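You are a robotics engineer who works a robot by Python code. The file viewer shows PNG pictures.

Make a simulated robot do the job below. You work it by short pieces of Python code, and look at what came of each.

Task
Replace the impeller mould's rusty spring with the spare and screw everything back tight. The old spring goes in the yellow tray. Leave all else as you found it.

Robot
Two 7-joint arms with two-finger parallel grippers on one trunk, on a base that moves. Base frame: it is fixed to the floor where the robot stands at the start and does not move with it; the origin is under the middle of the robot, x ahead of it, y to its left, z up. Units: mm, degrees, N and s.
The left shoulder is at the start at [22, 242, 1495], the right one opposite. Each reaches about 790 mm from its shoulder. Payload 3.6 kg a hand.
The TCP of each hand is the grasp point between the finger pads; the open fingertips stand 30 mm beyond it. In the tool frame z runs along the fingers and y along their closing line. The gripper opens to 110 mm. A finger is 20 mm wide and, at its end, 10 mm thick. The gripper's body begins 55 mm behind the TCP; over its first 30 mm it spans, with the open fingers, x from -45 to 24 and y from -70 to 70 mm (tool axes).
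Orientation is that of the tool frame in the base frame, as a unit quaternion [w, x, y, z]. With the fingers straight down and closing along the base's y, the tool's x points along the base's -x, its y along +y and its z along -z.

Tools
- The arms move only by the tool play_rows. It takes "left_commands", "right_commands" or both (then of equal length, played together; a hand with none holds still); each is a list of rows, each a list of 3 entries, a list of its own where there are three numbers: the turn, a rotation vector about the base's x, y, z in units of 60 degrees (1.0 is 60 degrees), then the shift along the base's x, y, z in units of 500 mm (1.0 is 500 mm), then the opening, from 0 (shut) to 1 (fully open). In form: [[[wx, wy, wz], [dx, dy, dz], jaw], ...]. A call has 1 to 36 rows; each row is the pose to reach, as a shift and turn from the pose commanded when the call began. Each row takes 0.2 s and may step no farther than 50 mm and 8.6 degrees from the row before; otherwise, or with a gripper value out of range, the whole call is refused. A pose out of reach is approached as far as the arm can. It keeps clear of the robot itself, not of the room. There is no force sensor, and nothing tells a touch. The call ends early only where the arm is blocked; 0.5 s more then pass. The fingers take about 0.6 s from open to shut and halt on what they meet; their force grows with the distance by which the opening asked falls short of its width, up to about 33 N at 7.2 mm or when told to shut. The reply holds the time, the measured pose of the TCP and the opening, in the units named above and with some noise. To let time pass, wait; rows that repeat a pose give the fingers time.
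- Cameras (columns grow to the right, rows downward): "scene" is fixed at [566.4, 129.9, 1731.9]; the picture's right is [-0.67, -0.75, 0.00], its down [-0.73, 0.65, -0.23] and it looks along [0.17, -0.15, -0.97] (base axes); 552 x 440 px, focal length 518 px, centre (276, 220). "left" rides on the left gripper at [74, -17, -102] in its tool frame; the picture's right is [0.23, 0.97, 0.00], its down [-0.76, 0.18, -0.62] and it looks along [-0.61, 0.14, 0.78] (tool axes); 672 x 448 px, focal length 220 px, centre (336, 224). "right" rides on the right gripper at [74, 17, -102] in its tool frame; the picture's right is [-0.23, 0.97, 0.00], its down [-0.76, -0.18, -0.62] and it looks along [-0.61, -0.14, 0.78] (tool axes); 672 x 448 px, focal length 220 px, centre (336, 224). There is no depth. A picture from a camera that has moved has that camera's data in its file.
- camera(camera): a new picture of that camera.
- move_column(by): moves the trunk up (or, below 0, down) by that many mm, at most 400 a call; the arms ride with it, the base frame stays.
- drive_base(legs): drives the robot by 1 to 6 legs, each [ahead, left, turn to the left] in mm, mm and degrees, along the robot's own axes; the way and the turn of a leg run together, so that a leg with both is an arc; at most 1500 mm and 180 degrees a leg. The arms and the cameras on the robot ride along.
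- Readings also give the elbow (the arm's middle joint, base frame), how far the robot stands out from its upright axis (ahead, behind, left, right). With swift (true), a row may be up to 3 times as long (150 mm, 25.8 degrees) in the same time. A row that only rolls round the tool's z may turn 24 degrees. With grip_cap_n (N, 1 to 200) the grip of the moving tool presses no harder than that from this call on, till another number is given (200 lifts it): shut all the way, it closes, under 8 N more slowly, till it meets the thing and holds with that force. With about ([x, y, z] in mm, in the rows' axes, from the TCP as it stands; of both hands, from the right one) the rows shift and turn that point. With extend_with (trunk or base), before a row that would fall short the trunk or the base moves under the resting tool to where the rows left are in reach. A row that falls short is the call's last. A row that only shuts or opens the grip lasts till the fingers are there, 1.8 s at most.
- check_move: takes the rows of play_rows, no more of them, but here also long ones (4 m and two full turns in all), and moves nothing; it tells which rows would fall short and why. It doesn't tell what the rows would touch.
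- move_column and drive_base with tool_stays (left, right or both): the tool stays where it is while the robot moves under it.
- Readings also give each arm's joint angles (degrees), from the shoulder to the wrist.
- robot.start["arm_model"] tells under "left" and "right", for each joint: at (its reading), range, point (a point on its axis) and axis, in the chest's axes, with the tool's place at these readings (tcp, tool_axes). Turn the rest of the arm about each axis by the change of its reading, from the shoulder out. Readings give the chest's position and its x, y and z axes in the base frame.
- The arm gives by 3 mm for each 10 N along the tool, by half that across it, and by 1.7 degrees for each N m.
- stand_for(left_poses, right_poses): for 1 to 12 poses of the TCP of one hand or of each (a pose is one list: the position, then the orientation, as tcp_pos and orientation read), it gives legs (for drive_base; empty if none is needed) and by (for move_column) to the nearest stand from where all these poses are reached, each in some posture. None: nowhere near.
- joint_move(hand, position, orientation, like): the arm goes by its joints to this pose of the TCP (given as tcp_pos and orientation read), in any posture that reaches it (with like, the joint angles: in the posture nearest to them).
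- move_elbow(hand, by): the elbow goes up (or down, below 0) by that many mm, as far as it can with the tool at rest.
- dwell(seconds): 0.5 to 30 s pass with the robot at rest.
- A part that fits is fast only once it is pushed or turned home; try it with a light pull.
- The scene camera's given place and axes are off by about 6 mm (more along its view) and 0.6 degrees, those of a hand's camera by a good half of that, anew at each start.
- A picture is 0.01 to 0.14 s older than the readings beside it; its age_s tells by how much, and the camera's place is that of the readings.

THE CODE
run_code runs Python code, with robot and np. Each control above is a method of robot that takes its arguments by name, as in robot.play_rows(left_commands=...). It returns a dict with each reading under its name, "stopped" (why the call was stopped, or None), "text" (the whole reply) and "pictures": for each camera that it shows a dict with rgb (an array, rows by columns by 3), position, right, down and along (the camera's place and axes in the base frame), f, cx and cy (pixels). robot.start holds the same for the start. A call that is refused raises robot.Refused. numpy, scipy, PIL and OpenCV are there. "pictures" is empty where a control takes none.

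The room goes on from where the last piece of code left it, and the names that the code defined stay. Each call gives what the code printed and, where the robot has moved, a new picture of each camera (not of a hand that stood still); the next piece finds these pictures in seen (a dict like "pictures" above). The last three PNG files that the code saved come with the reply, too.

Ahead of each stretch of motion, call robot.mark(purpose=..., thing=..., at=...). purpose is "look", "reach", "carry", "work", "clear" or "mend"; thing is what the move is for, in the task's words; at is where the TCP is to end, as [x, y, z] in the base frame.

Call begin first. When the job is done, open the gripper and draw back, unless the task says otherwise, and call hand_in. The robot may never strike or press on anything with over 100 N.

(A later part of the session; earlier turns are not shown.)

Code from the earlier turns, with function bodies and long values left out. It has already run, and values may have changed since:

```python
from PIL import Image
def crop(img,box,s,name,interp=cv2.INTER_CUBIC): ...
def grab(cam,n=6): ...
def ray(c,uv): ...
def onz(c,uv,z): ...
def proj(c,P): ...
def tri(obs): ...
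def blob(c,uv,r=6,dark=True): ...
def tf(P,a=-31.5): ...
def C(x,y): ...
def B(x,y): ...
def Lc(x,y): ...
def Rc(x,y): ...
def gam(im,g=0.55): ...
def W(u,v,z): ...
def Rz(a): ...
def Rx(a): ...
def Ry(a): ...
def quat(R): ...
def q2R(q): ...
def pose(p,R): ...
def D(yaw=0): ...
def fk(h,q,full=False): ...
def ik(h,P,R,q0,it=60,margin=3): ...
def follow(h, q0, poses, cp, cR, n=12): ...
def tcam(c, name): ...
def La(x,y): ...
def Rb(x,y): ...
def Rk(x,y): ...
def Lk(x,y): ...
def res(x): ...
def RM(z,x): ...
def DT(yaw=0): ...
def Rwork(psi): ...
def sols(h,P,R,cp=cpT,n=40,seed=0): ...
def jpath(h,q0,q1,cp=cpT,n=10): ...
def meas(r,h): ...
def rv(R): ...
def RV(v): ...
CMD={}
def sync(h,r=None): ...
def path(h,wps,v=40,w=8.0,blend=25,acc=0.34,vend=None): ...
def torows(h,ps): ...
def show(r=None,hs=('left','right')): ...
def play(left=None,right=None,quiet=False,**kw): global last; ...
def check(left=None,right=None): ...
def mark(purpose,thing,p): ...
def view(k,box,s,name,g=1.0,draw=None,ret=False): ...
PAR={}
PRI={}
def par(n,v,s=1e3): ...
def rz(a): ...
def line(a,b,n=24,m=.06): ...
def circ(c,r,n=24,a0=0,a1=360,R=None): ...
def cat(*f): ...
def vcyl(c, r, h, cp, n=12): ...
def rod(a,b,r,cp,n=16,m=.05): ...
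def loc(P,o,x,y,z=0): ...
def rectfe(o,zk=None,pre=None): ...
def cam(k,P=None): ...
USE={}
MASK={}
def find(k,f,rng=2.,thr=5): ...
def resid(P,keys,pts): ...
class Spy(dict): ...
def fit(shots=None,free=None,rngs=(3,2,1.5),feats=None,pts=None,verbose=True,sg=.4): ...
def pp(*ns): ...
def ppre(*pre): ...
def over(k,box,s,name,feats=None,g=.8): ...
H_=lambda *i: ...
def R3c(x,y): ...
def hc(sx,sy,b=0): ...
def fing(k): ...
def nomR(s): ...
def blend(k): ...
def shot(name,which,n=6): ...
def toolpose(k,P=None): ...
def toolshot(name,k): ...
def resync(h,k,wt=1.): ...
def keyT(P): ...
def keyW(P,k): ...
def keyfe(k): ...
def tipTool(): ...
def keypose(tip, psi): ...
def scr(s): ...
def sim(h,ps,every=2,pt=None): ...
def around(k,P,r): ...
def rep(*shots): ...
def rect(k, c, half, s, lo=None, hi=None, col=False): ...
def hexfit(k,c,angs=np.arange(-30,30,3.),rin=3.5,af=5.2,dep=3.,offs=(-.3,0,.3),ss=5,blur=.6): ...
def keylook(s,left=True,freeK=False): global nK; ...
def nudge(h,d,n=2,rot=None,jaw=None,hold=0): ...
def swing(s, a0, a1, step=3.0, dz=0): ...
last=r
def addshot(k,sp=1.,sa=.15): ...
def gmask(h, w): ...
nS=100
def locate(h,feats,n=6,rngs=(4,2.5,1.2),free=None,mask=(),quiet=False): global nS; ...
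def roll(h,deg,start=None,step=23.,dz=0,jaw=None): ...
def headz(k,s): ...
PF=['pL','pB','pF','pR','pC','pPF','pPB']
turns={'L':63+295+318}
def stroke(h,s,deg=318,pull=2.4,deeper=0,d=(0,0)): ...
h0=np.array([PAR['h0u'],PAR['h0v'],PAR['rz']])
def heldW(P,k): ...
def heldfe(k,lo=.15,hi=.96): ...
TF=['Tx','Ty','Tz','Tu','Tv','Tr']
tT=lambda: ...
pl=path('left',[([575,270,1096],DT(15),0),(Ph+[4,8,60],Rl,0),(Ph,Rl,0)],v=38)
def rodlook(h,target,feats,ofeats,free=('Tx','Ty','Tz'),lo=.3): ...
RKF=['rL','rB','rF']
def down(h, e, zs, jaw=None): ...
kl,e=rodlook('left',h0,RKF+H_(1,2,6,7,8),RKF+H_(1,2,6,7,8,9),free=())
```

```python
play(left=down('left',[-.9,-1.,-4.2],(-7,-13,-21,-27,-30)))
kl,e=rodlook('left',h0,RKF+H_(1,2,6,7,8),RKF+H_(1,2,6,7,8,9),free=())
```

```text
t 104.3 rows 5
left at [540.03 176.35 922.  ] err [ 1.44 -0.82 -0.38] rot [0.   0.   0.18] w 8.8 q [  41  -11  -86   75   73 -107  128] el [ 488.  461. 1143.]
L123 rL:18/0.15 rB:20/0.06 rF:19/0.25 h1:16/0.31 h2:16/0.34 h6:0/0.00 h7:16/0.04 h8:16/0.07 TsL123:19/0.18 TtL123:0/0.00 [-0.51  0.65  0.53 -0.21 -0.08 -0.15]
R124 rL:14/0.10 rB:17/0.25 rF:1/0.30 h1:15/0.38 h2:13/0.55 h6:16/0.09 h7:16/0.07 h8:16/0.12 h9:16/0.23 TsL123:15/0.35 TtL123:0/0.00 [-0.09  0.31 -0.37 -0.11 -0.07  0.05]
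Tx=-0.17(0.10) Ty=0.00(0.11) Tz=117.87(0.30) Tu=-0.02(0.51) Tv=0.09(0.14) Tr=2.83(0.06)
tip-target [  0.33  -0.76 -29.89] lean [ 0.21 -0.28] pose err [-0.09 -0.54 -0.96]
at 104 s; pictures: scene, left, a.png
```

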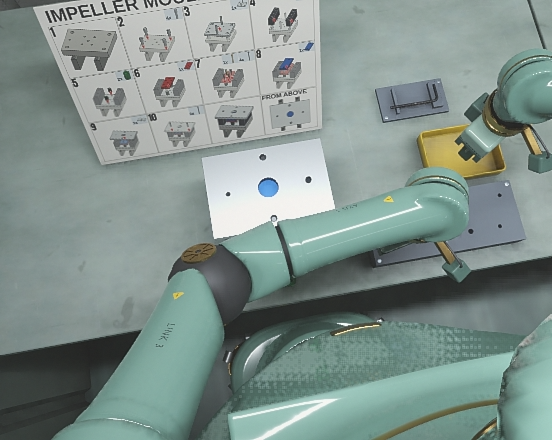

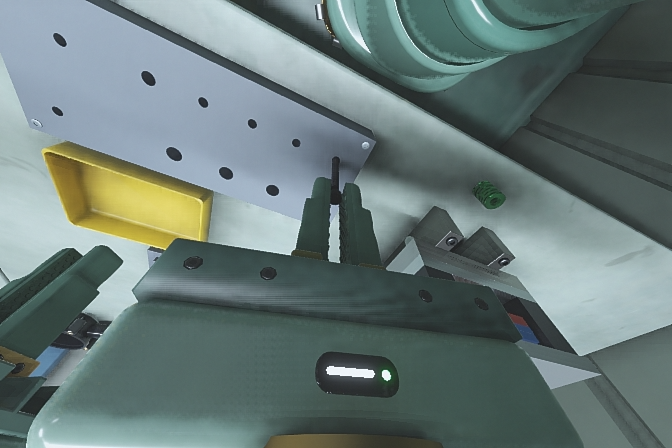

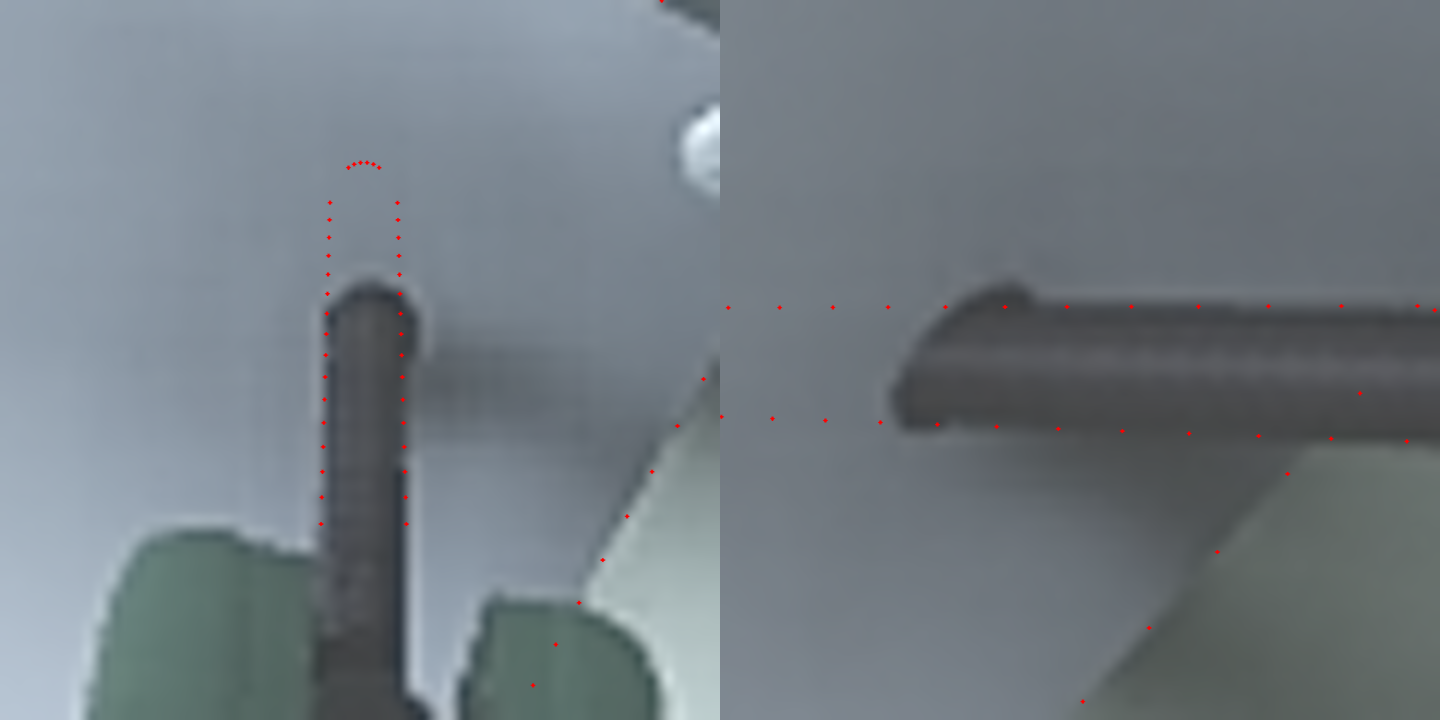

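```python
resync('left',kl);resync('right','R124')
p,R,j=CMD['left']
pl=[(p+[0,.4,-.7],R,0),(p+[0,.4,-1],R,20)]
sv=CMD['left'];CMD['left']=list(pl[-1])
pl+=path('left',[(p+[0,0,60],R,20),([570,300,1025],DT(-10),30),([620,560,1020],DT(-60),40)],v=42)
CMD['left']=sv
YR=-60
prr=path('right',[([655,60,975],DT(5),18),([650,200,1010],DT(-35),18),(scr('R')+[0,0,38],DT(YR),18)],v=38)
print(len(pl),len(prr));sim('left',pl,3);sim('right',prr,3);check(left=pl,right=prr)
```

```text
15 14
0 [538. 177. 921.]  cam [ 469.  148. 1023.] [  41.  -11.  -87.   75.   72. -107.  128.] 0.0
3 [539. 177. 963.]  cam [ 469.  148. 1065.] [  44.  -10.  -85.   81.   79. -116.  135.] 0.0
6 [ 563.  274. 1016.]  cam [ 489.  265. 1118.] [  50.    7.  -80.  104.   94. -127.  127.] 0.0
9 [ 588.  395. 1023.]  cam [ 516.  415. 1125.] [  47.   28.  -72.  117.   96. -126.   94.] 0.0
12 [ 612.  518. 1021.]  cam [ 554.  565. 1123.] [  40.   47.  -60.  119.   95. -117.   48.] 0.0
14 [ 620.  560. 1020.]  cam [ 569.  615. 1122.] [  37.   52.  -56.  117.   95. -113.   31.] 0.0
0 [660.  23. 940.]  cam [ 588.    4. 1042.] [  67.   52. -103.   99.   88.  -72.   47.] 0.1
3 [656.  56. 971.]  cam [ 581.   64. 1073.] [  71.   50. -103.  105.   90.  -78.   76.] 0.0
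6 [653. 130. 992.]  cam [ 586.  165. 1094.] [  74.   41. -104.  107.   93.  -84.  111.] 0.0
9 [ 650.  210. 1009.]  cam [ 602.  268. 1111.] [  76.   28. -104.  104.   96.  -87.  144.] 0.0
12 [ 646.  292. 1001.]  cam [ 621.  362. 1103.] [  76.   13. -105.   94.   98.  -87.  169.] 0.0
13 [ 646.  302. 1000.]  cam [ 624.  374. 1102.] [  86.    7. -118.   92.  103.  -73.  169.] 0.2
left every row is in reach
right right hand would fall short: row 7, 8, 9, 10, 11, 12, 13, 14 (row 7: the arm would meet the other arm; short by 22.0 mm and 6.0 degrees; another posture of the arm reaches the last pose; with extend_with the robot looks for a place from which the rows are in reach)
at 104 s; pictures: scene
```

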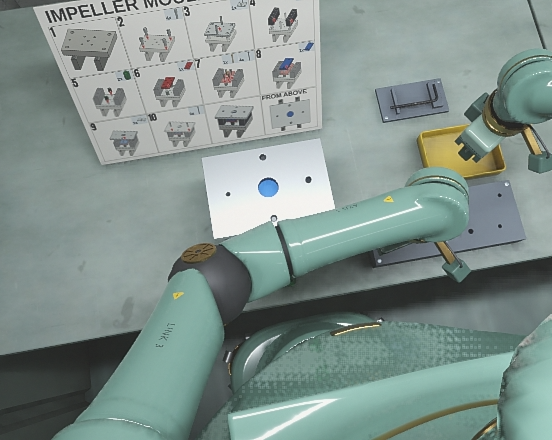

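```python
YR=-42
prr=[tuple(CMD['right'])]*6+path('right',[([655,60,975],DT(10),18),([650,200,1010],DT(-22),18),(scr('R')+[0,0,38],DT(YR),18)],v=38)
def check2(left,right):
    n=max(len(left),len(right));ps={'left':left+[left[-1]]*(n-len(left)),'right':right+[right[-1]]*(n-len(right))}
    ix=range(n) if n<=36 else [int(round(i)) for i in np.linspace(0,n-1,36)]
    t=robot.check_move(**{h+'_commands':torows(h,[p[i] for i in ix]) for h,p in ps.items()})['text'];print(t);return 'every row is in reach' in t and 'short' not in t
if check2(pl,prr):
    mark('reach','right screw',scr('R')+[0,0,26])
    play(left=pl,right=prr)
    kr=locate('right',PF+['sR'])
    over(kr,(100,0,560,270),3,'a.png');
```

```text
every row is in reach
t 108.6 rows 18
left at [ 618.03  559.7  1019.7 ] err [-1.97 -0.3  -0.3 ] rot [ 0.17 -0.28 -0.12] w 39.7 q [  37   52  -56  118   94 -114   31] el [ 430.  777. 1210.]
right at [645.54 302.94 998.7 ] err [-0.27  0.87 -0.86] rot [-0.09  0.24  0.17] w 17.9 q [  75   11 -104   92   98  -88  154] el [ 596.   32. 1278.]
R125 pL:0/0.00 pB:20/0.18 pF:12/0.21 pR:12/0.12 pC:40/0.30 pPF:24/0.30 pPB:24/0.19 sR:24/0.10 [ 0.41  0.19 -0.25 -0.09  0.03 -0.01]
R125 tool [645.36 302.92 999.24] err [-0.45  0.85 -0.32] rot [-0.2   0.28  0.03]
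at 109 s; pictures: scene, right, left, a.png
```

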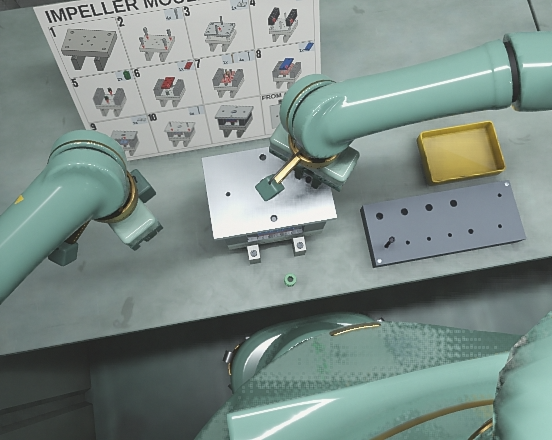

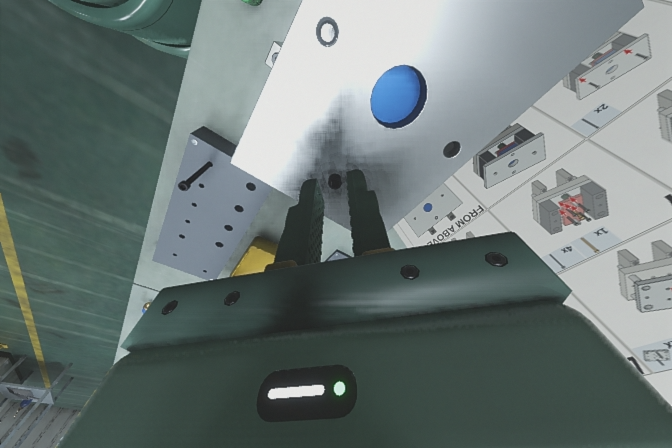

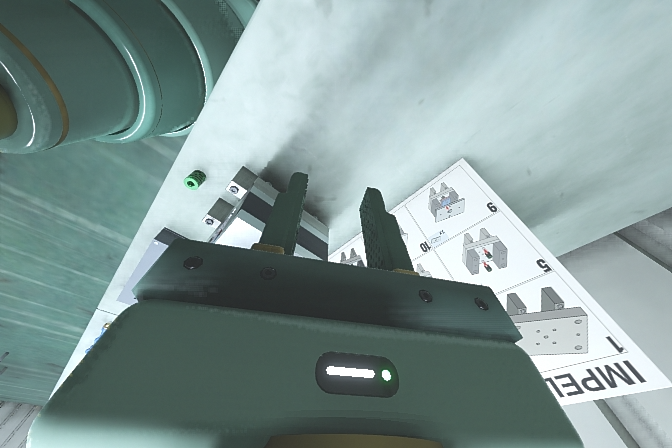

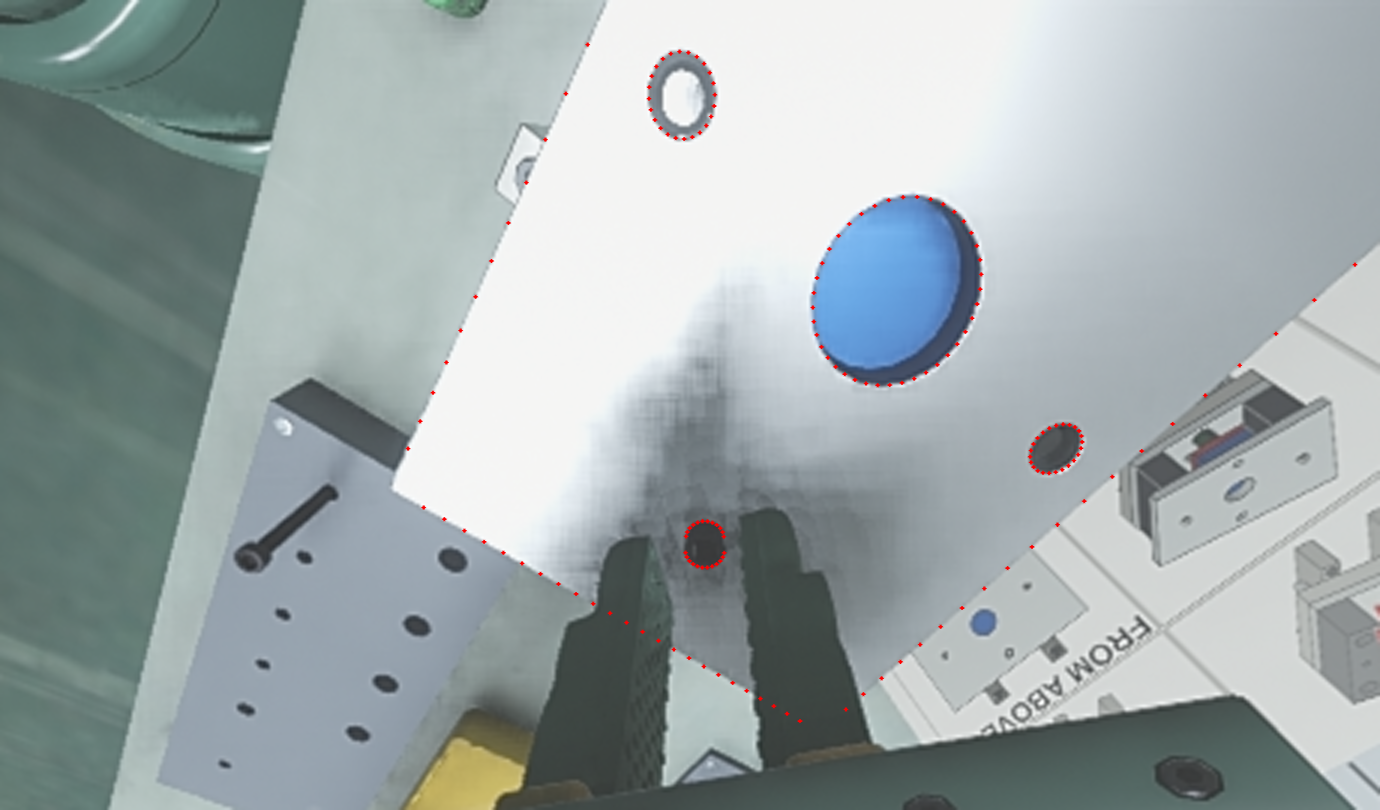

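```python
resync('right',kr)
S=scr('R');Pg=np.array([S[0],S[1],PAR['pz']+31.5])
play(right=[(Pg+[0,0,dz],DT(YR),j) for dz,j in((8,18),(3.5,17),(1,15),(0,14))])
kr=locate('right',PF);e=toolpose(kr)[0]-Pg;print(e)
view(kr,(290,150,390,230),8,'a.png',.6);
```

```text
t 109.6 rows 4
right at [645.95 303.42 987.9 ] err [0.14 1.35 0.72] rot [ 0.31 -0.37  0.08] w 13.5 q [  74   12 -104   92   96  -87  153] el [ 596.   31. 1271.]
R126 pL:0/0.00 pB:19/0.17 pF:12/0.17 pR:10/0.08 pC:40/0.33 pPF:24/0.33 pPB:24/0.26 [ 0.97 -0.46  0.72 -0.07  0.05 -0.11]
R126 tool [646.23 302.13 989.48] err [0.42 0.06 2.3 ] rot [ 0.2  -0.27  0.04]
[0.42 0.06 2.3 ]
at 110 s; pictures: scene, right, a.png
```

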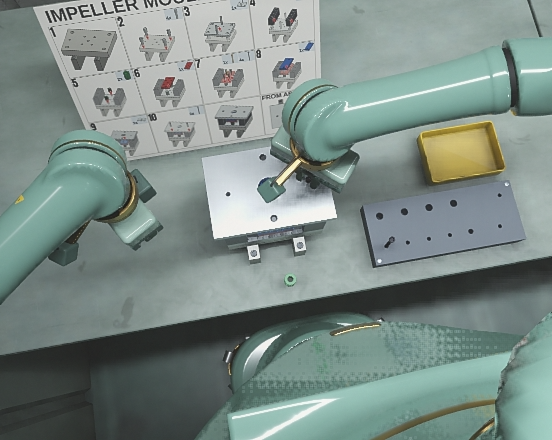

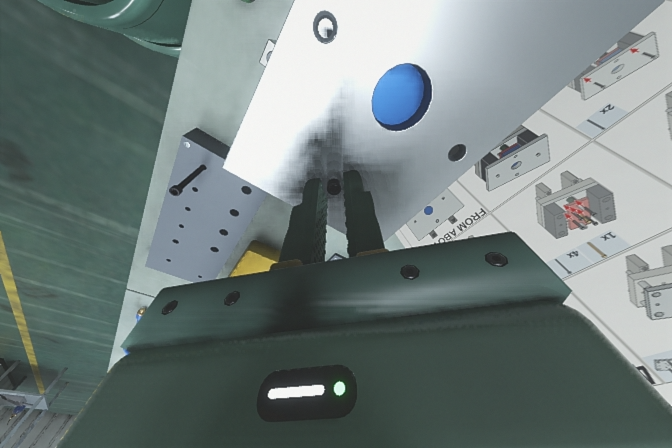

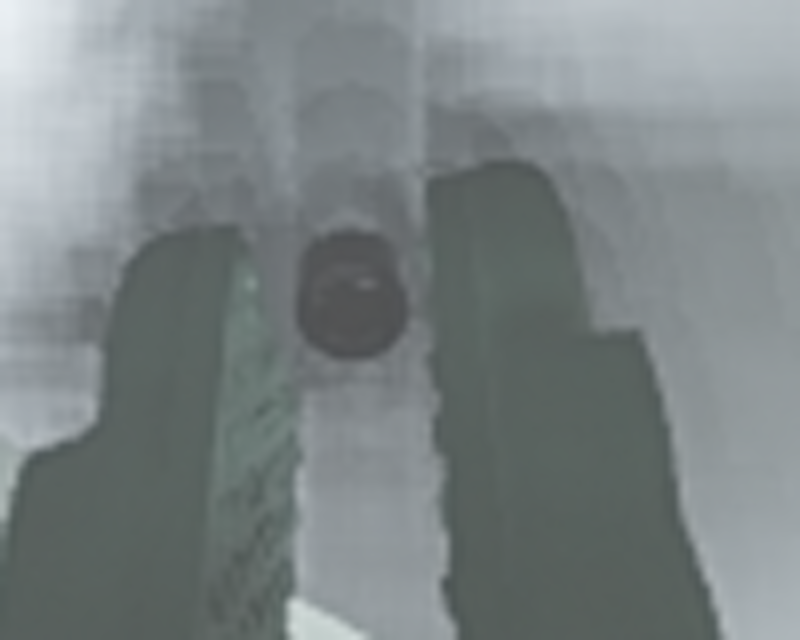

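```python
mark('work','right screw',Pg)
p,R,j=CMD['right'];p=p+[-.3,0,-2.1]
ps=[(p,R,13),(p,R,0)];ps+=roll('right',314,ps[-1])
play(right=ps);turns['R']=73+314
kr=locate('right',PF,quiet=True);print(toolpose(kr)[0]-Pg);PAR['zR']=turns['R']/360;headz(kr,'R')
def stroke0(h,s,deg=320,d=(0,0,0),pull=0):
    p,R,j=CMD[h]
    ps=[(p,R,13)]
    if np.any(d): ps+=[(p+d,R@Rz(np.sign(deg)*6),13)];ps+=roll(h,-deg+np.sign(deg)*6,ps[-1])
    else: ps+=roll(h,-deg,ps[-1])
    p,R,_=ps[-1];ps+=[(p,R,0)]
    if pull: ps+=[(p+[0,0,pull],R@Rz(-np.sign(deg)*6),0)];ps+=roll(h,deg-np.sign(deg)*6,ps[-1])
    else: ps+=roll(h,deg,ps[-1])
    play(**{h:ps});turns[s]+=deg
    k=locate(h,PF,quiet=True);PAR['z'+s]=turns[s]/360;e=toolpose(k)[0]-scr(s)
    print('turns %.2f'%(turns[s]/360),'tool-screw',e,'err',toolpose(k)[0]-CMD[h][0]);headz(k,s)
    return k,e
kr,e=stroke0('right','R')
over(kr,(300,160,380,230),8,'a.png',['uR'],.6);
```

```text
t 113.6 rows 17
right at [646.37 300.63 987.9 ] err [ 0.86 -1.44  2.82] rot [-0.16 -0.3   0.17] w 8.6 q [  66   12  -95   91   94  -97 -160] el [ 582.   25. 1237.]
[-0.11 -0.51  1.47]
zR=1.42(0.11)
t 121.3 rows 32
right at [645.61 301.68 986.9 ] err [ 0.09 -0.38  1.82] rot [-0.01 -0.26  0.17] w 8.4 q [  66   12  -95   91   94  -97 -160] el [ 579.   26. 1237.]
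turns 1.96 tool-screw [ 0.    0.36 26.21] err [0.3  0.36 2.69]
zR=0.20(0.13)
at 121 s; pictures: scene, right, a.png
```

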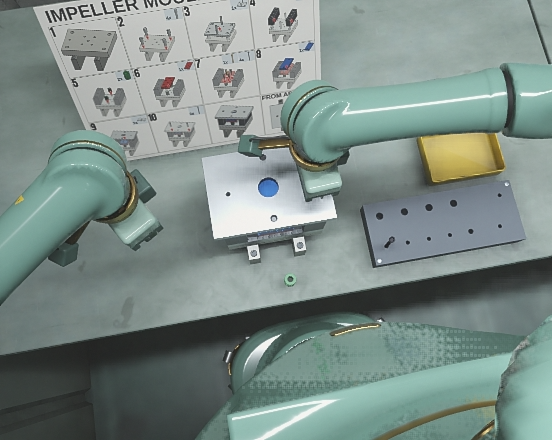

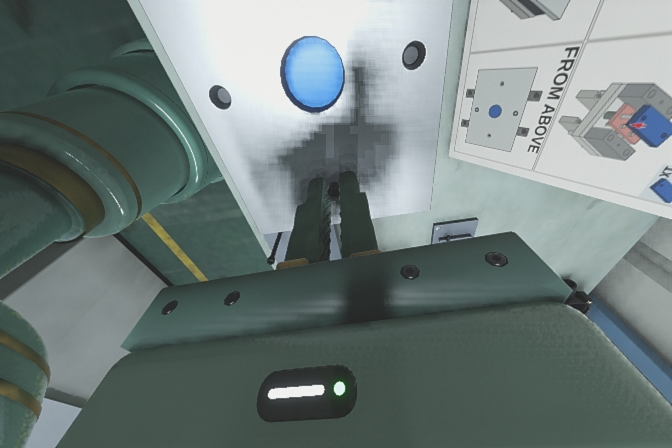

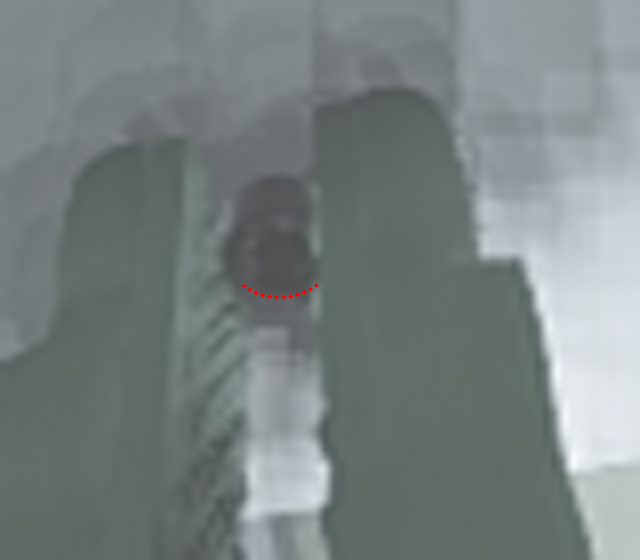

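```python
rep(kr);shot('S6','scene')
def stretch(k,box,s,lo,hi,draw=None):
    c=view(k,box,s,None,1.,None).astype(float);return (255*np.clip((c-lo)/(hi-lo),0,1)).astype(np.uint8)
Image.fromarray(np.hstack([stretch(q,(315,170,355,210),14,20,90) for q in('R126','R127','R128')])).save('a.png')
Image.fromarray(np.hstack([over('S6',(195,130,345,250),5,None,PF),over(kr,(180,0,480,240),2.5,None,PF)])).save('b.png')
for q in('R126','R127','R128'):print(toolpose(q)[1].T@(scr('R')-toolpose(q)[0]),proj(cam(q),scr('R')))
```

```text
R128 pL:0/0.00 pB:14/0.55 pF:17/0.13 pR:5/0.15 pC:40/0.46 pPF:24/0.22 pPB:24/0.28 [ 0.68  0.07  0.45  0.12  0.26 -0.19]
[ 0.31 -0.48 27.92] [334.04 189.01]
[ 0.55  0.09 27.09] [334.79 189.13]
[-0.4  -0.   26.21] [334.99 191.06]
at 121 s; pictures: a.png, b.png
```

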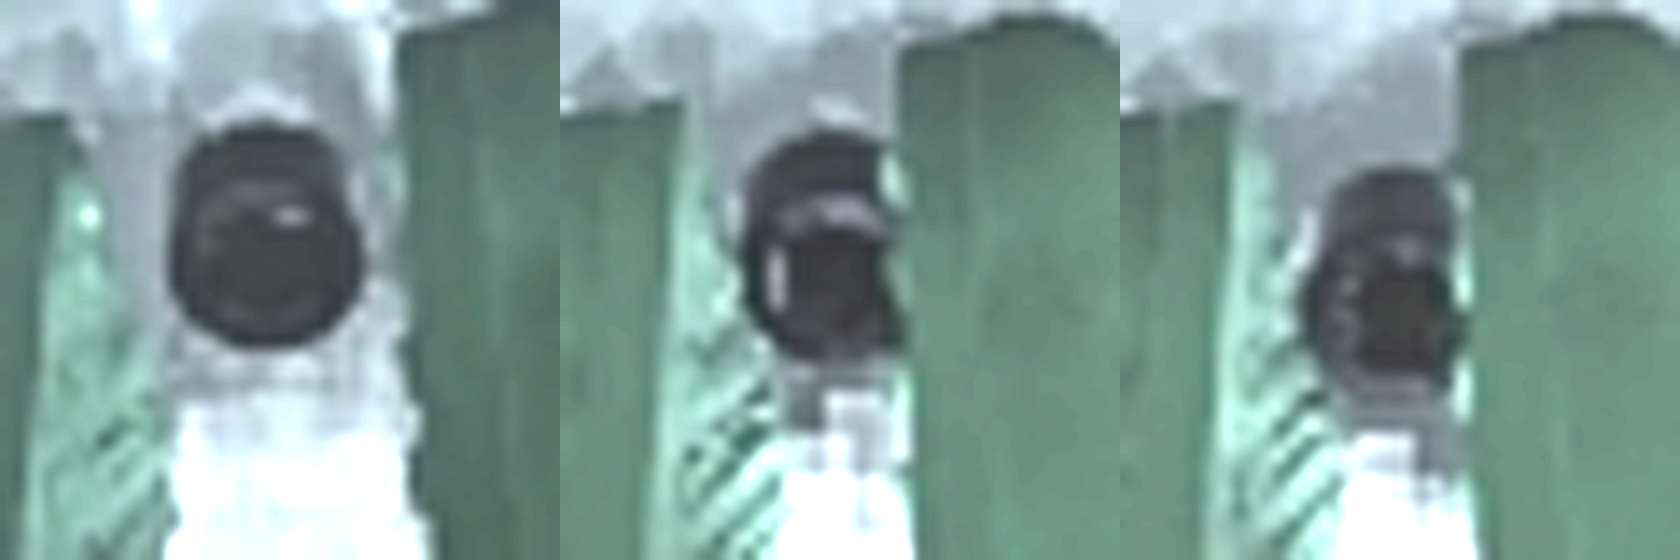

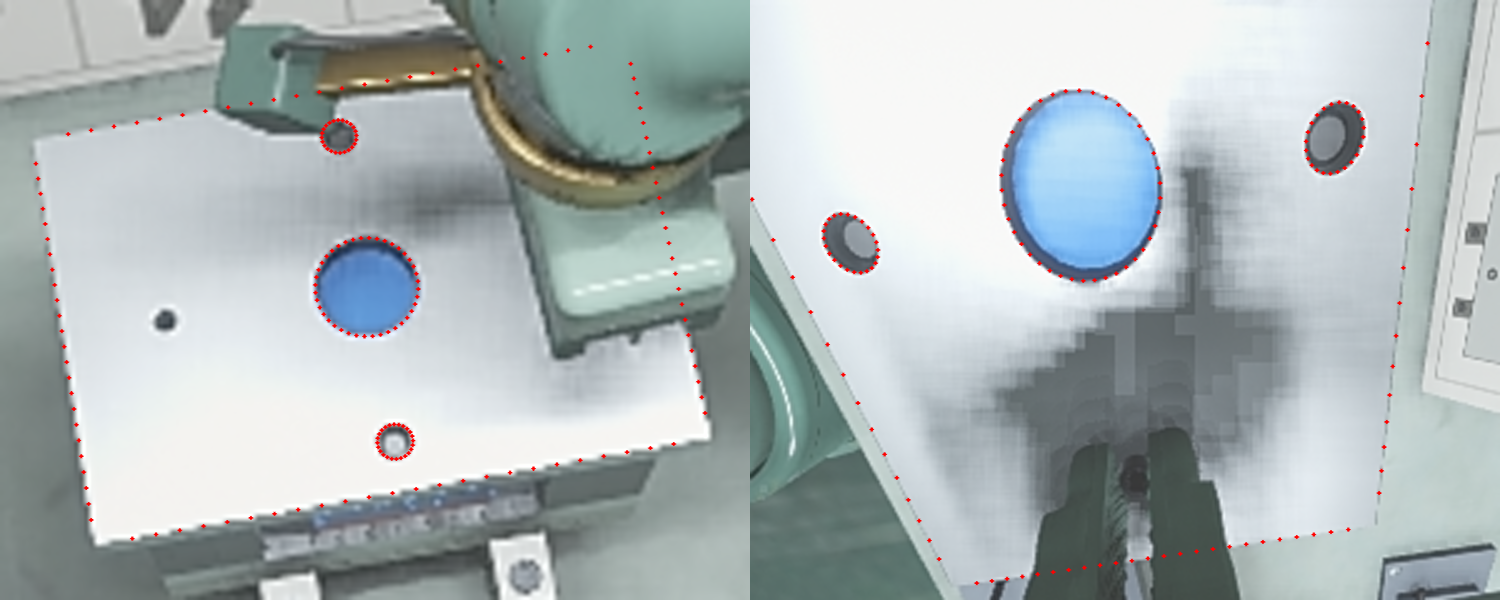

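```python
for i in range(3):
    kr,e=stroke0('right','R',d=(0,0,.9) if i==2 else (0,0,0))
    if last['right_width']<7.5 or np.hypot(e[0],e[1])>2:break
else:
    kr,e=stroke0('right','R',d=(0,0,.8),pull=3.2)
Image.fromarray(np.hstack([stretch('R%d'%q,(315,165,355,215),10,20,100) for q in range(nS-3,nS+1)])).save('a.png')
```

```text
t 128.7 rows 32
right at [645.33 301.75 986.9 ] err [-0.18 -0.32  1.82] rot [-0.36 -0.19  0.17] w 8.9 q [  66   12  -95   91   94  -97 -160] el [ 579.   26. 1236.]
turns 2.85 tool-screw [-0.11 -0.32 26.15] err [ 0.19 -0.32  2.63]
zR=3.05(0.14)
t 136.8 rows 32
right at [645.21 302.14 986.4 ] err [-0.31  0.08  1.32] rot [ 0.09 -0.57  0.01] w 8.5 q [  66   12  -95   91   93  -97 -160] el [ 580.   25. 1236.]
turns 3.74 tool-screw [-0.29  0.07 25.78] err [0.01 0.07 2.26]
zR=5.18(0.13)
t 144.7 rows 33
right at [646.45 301.26 988.2 ] err [ 0.94 -0.8   2.22] rot [-0.02 -0.51  0.17] w 8.6 q [  66   12  -95   91   94  -97 -160] el [ 582.   27. 1236.]
turns 4.63 tool-screw [-0.26 -0.09 27.04] err [ 0.04 -0.09  2.61]
zR=5.57(0.16)
t 152.7 rows 34
right at [646.7  303.53 991.  ] err [1.19 1.46 1.02] rot [-0.11 -0.2   0.17] w 8.9 q [  66   12  -94   91   94  -98 -160] el [ 581.   27. 1238.]
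turns 5.52 tool-screw [ 0.37  0.53 30.29] err [0.67 0.53 1.86]
zR=8.25(0.12)
at 153 s; pictures: scene, right, a.png
```

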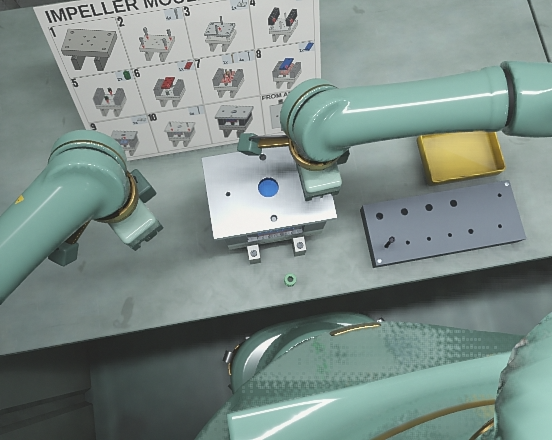

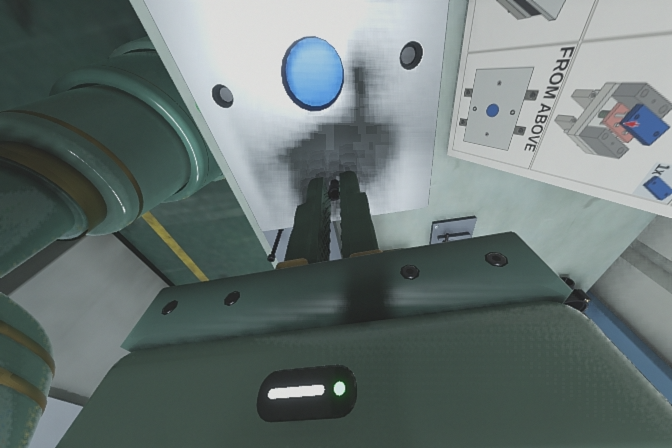

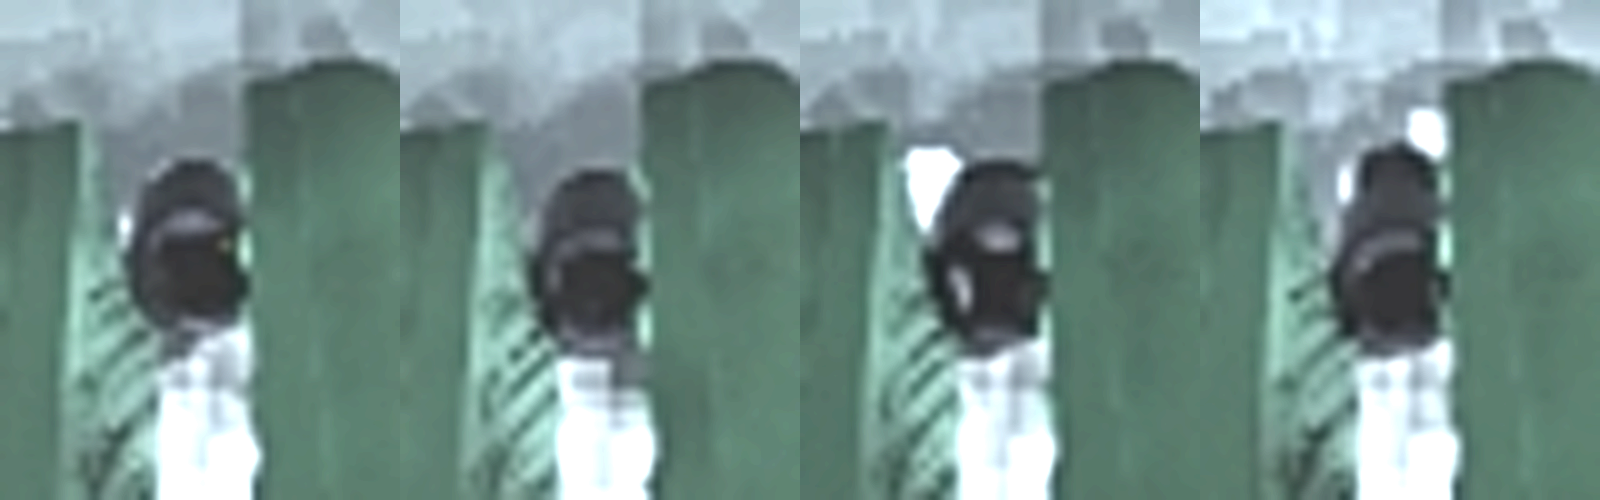

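```python
resync('right',kr)
p,R,j=CMD['right'];YAWR=np.degrees(np.arctan2(-R[1,0],-R[0,0]))%360;print(YAWR)
PAR.update(Tx=0,Ty=0,Tz=p[2]-(PAR['pz']+8-90.3));print(PAR['Tz'])
pr1=path('right',[([S[0],S[1],p[2]+10],DT(YAWR),0),([S[0],S[1],p[2]+100],DT(YAWR-60),0)],v=16,w=8,blend=4)
check(right=pr1)
h5=np.array([PAR['h5u'],PAR['h5v'],PAR['rz']])
mark('carry','right screw',h5+[0,0,90])
play(right=pr1)
kr=locate('right',PF);shot('S7','scene')
hole=np.array([S[0],S[1],PAR['pz']]);dr=[circ(hole,3.3)[0]]+[hole+[0,0,z] for z in(10,20,30)]
Image.fromarray(np.hstack([view(kr,around(kr,hole+[0,0,20],20),16,None,.6,dr),view('S7',around('S7',hole+[0,0,35],20),16,None,.7,dr)])).save('a.png')
```

```text
272.0389536442188
118.46404018213389
right every row is in reach
t 155.2 rows 11
right at [ 644.16  302.32 1091.6 ] err [-1.65  0.26 -0.25] rot [-0.39 -0.24 -0.2 ] w 8.9 q [  82   14  -96  101  110 -101  -92] el [ 605.   17. 1320.]
R133 pL:22/0.19 pB:19/0.13 pF:17/0.16 pR:17/0.14 pC:40/0.12 pPF:24/0.18 pPB:24/0.14 [ 0.84 -0.29 -0.56  0.05  0.11  0.06]
R133 tool [ 645.62  301.69 1091.47] err [-0.19 -0.37 -0.38] rot [-0.33 -0.09 -0.08]
at 155 s; pictures: scene, right, a.png
```

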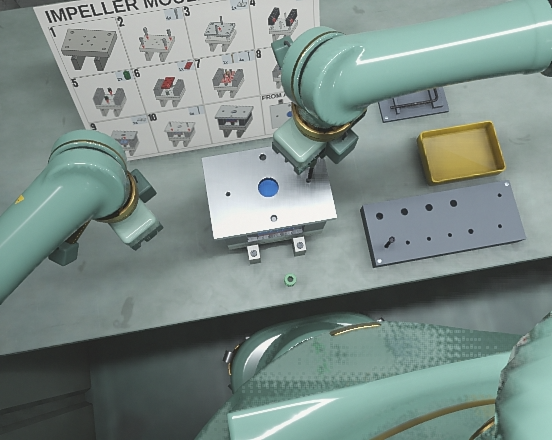

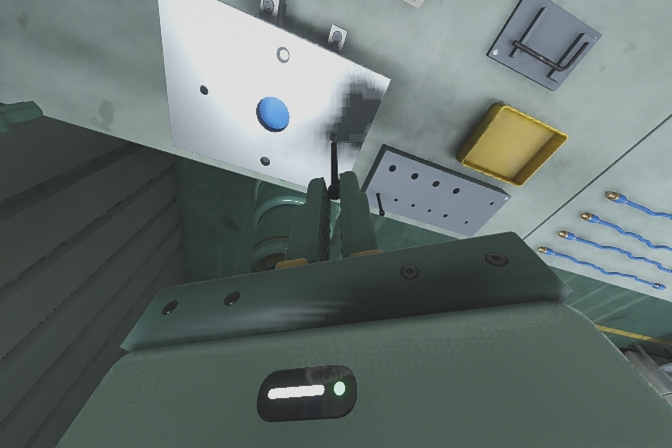

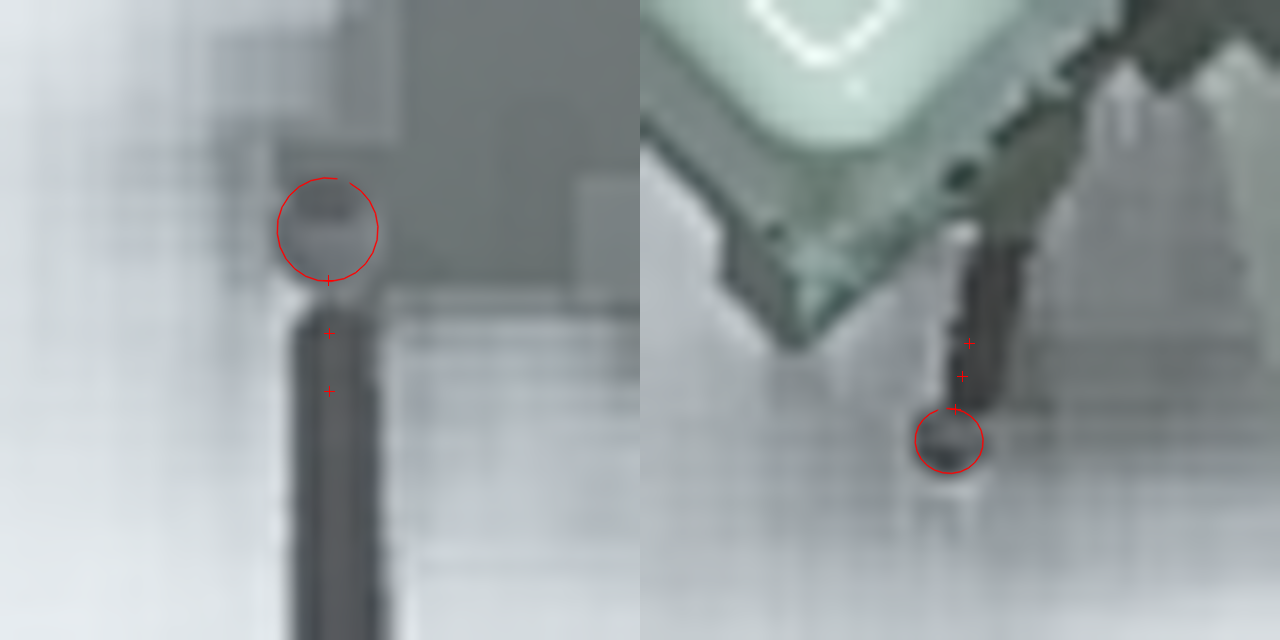

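```python
hf=heldfe(kr,.3);USE[kr]+=hf;USE['S7']=hf[:1];MASK[kr]=[];PRI['Tz']=(PAR['Tz'],.5)
fit(shots=[kr,'S7'],feats=hf,free=['Tx','Ty','Tz'],rngs=(2,1.2),sg=.25);pp(*TF);USE[kr]=PF;USE.pop('S7')
resync('right',kr)
Rr=DT(120);Ph=h5+[0,0,6]-Rr@tT()
prr=path('right',[([635,200,1092],DT(185),0),(Ph+[8,15,55],Rr,0),(Ph,Rr,0)],v=40)
YP=-90+PAR['pa'];GP=loc(PAR,'p',-39.1,0,18);print(GP)
pl=[tuple(CMD['left'])]*5+path('left',[(GP+[0,50,42],DT(YP),66),(GP+[0,0,22],DT(YP),66)],v=35)
sim('right',prr,3,tT())
if check2(pl,prr):
    play(left=pl,right=prr)
    kr=locate('right',RKF+['rR']+H_(2,3,4,7,8,9,10));hf=heldfe(kr,.3);shot('S8','scene')
    a,b=heldW(PAR,kr);e=b-h5;print('tip',e)
    kl=locate('left',PF);print(toolpose(kl)[0]-GP)
    Image.fromarray(np.hstack([over(q,around(q,h5+[0,0,10],22),16,None,hf+['h5'],.7) for q in(kr,'S8')])).save('a.png')
```

```text
R133 TsR133:32/0.13 TtR133:6/0.07 [ 0.84 -0.29 -0.56  0.05  0.11  0.06]
S7 TsR133:29/0.11 [0 0 0 0 0 0]
Tx=-0.81(0.16) Ty=-0.92(0.11) Tz=118.51(0.44) Tu=-0.02(0.51) Tv=0.09(0.14) Tr=2.83(0.06)
[607.8  365.73 973.68]
0 [ 645.  292. 1092.] [644. 291. 973.] cam [ 716.  313. 1194.] [  83.   16.  -96.  102.  110. -101.  -90.] 0.1
3 [ 636.  211. 1092.] [635. 212. 973.] cam [ 711.  205. 1194.] [ 84.  30. -99. 113. 108. -97. -73.] 0.0
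6 [ 605.  131. 1067.] [605. 132. 948.] cam [ 671.   95. 1169.] [  82.   46. -103.  124.  101.  -93.  -55.] 0.0
9 [ 571.   53. 1038.] [571.  54. 919.] cam [ 617.   -7. 1140.] [  77.   62. -105.  130.   91.  -87.  -42.] 0.0
12 [540. -19. 996.] [541. -17. 878.] cam [ 562.  -90. 1098.] [  70.   75. -108.  128.   80.  -76.  -36.] 0.0
14 [534. -29. 958.] [535. -28. 839.] cam [ 556. -101. 1060.] [  65.   73. -110.  123.   73.  -69.  -39.] 0.0
every row is in reach
t 158.8 rows 15
left at [607.31 364.18 995.8 ] err [-0.49 -1.55  0.12] rot [ 0.09 -0.31 -0.13] w 65.5 q [  43   21  -70  107   90 -125   26] el [ 500.  634. 1153.]
right at [534.05 -29.39 958.9 ] err [-0.35  0.03  0.95] rot [-0.33  0.08  0.04] w 8.9 q [  64   73 -109  124   73  -70  -38] el [ 402. -229. 1312.]
R134 rL:1/0.09 rB:23/0.18 rF:6/0.10 rR:24/0.04 h2:0/0.00 h3:0/0.00 h4:0/0.00 h7:16/0.15 h8:16/0.11 h9:16/0.08 h10:16/0.22 [ 0.03  0.37  0.26  0.01 -0.03 -0.02]
R134 tool [534.04 -29.02 958.99] err [-0.37  0.4   1.04] rot [-0.35  0.04 -0.07]
tip [-0.45 -0.33  7.03]
L135 pL:23/0.27 pB:16/0.20 pF:21/0.35 pR:0/0.00 pC:28/0.14 pPF:19/0.18 pPB:24/0.19 [ 0.38  0.5   0.35 -0.03  0.33  0.04]
L135 tool [607.25 365.02 996.09] err [-0.55 -0.71  0.41] rot [ 0.06 -0.04 -0.07]
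[-0.55 -0.71 22.41]
at 159 s; pictures: scene, right, left, a.png
```

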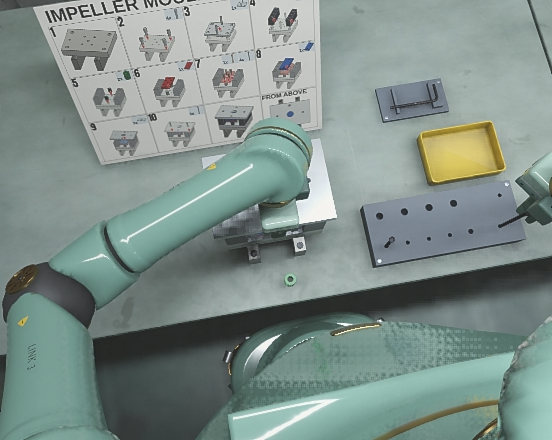

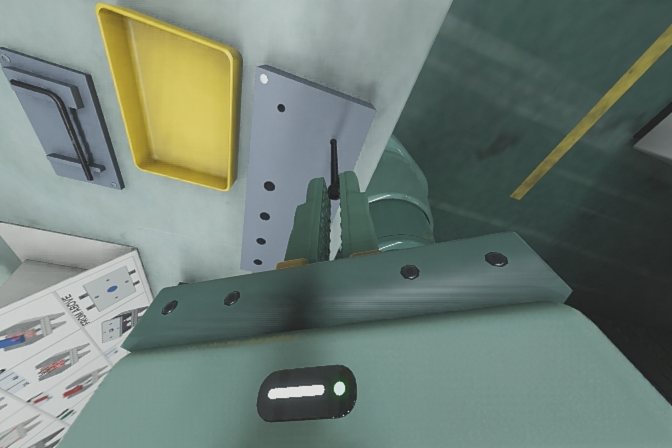

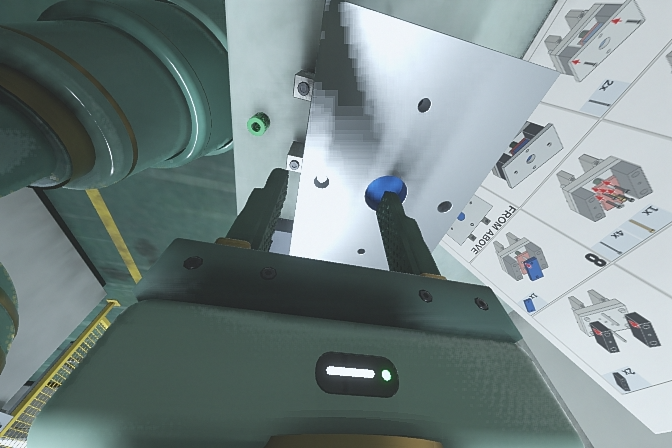

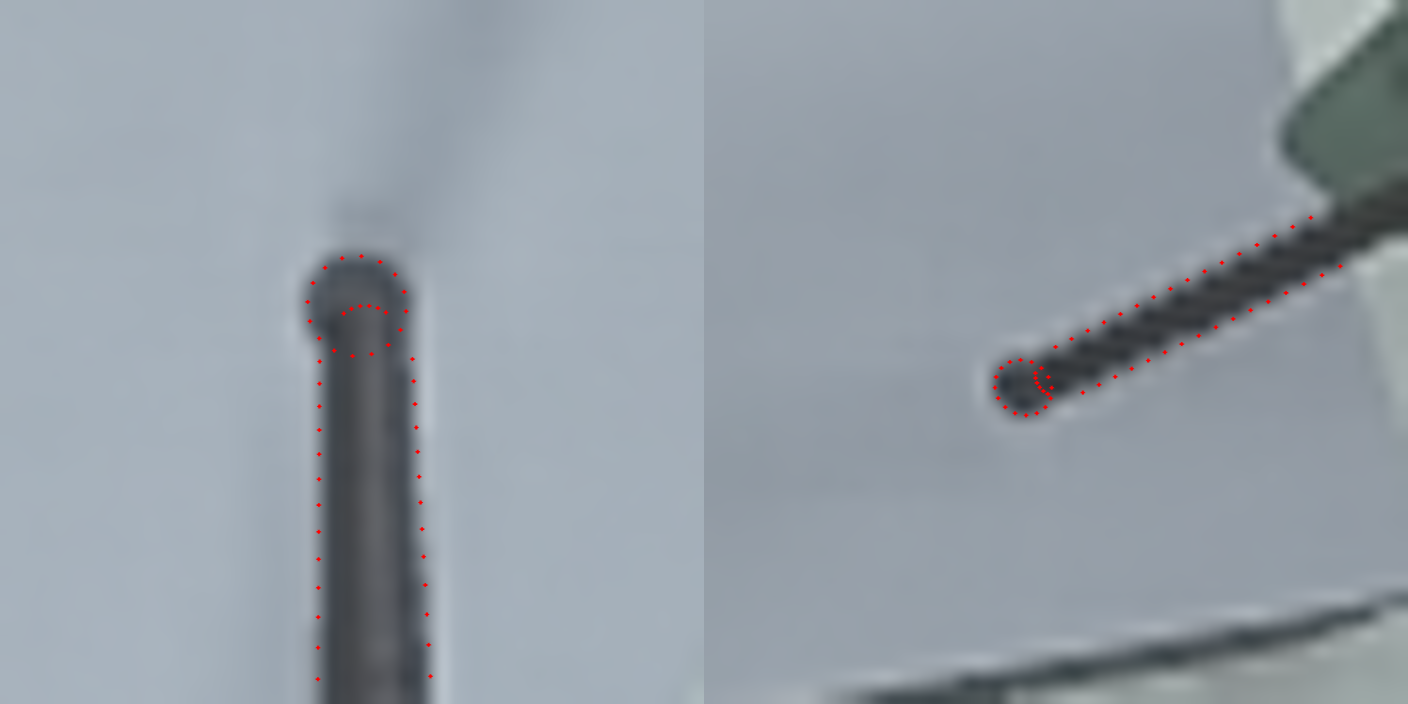

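```python
resync('left',kl)
pl=[(GP+[0,0,dz],DT(YP),66) for dz in(18,12,6,2,0.5)]
play(left=pl,right=down('right',e,(4.5,1.5,-1,-4,-8)))
kr=locate('right',RKF+['rR']+H_(7,8,9,10));hf=heldfe(kr,.3);a,b=heldW(PAR,kr);e=b-h5;print('tip',e)
kl=locate('left',['pL','pB','pF','pPF','pPB']);el=toolpose(kl)[0]-GP;print(el)
Image.fromarray(np.hstack([over(kr,around(kr,h5+[0,0,10],25),12,None,hf+['h5'],.7),view(kl,(260,140,440,260),5,None,.6)])).save('a.png')
```

```text
t 160.2 rows 5
left at [608.4  366.61 974.3 ] err [0.6  0.88 0.12] rot [ 0.24 -0.27 -0.13] w 65.5 q [  40   21  -70  104   85 -121   21] el [ 492.  633. 1145.]
right at [535.52 -28.72 942.2 ] err [ 0.66  0.36 -0.72] rot [-0.33  0.08  0.04] w 8.9 q [  62   71 -109  120   71  -67  -39] el [ 409. -224. 1305.]
R136 rL:0/0.00 rB:18/0.17 rF:5/0.16 rR:24/0.05 h7:11/0.19 h8:16/0.09 h9:16/0.09 h10:16/0.32 [-0.56  0.05 -0.27 -0.01  0.03 -0.09]
R136 tool [535.73 -29.62 941.82] err [ 0.87 -0.54 -1.1 ] rot [-0.36  0.09 -0.04]
tip [  1.14  -0.95 -10.14]
L137 pL:23/0.22 pB:16/0.15 pF:18/0.28 pPF:20/0.15 pPB:24/0.19 [ 0.1   0.43  1.01 -0.15  0.19 -0.05]
L137 tool [608.57 367.51 974.56] err [0.77 1.77 0.38] rot [-0.03 -0.11 -0.15]
[0.77 1.77 0.88]
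at 160 s; pictures: scene, right, left, a.png
```

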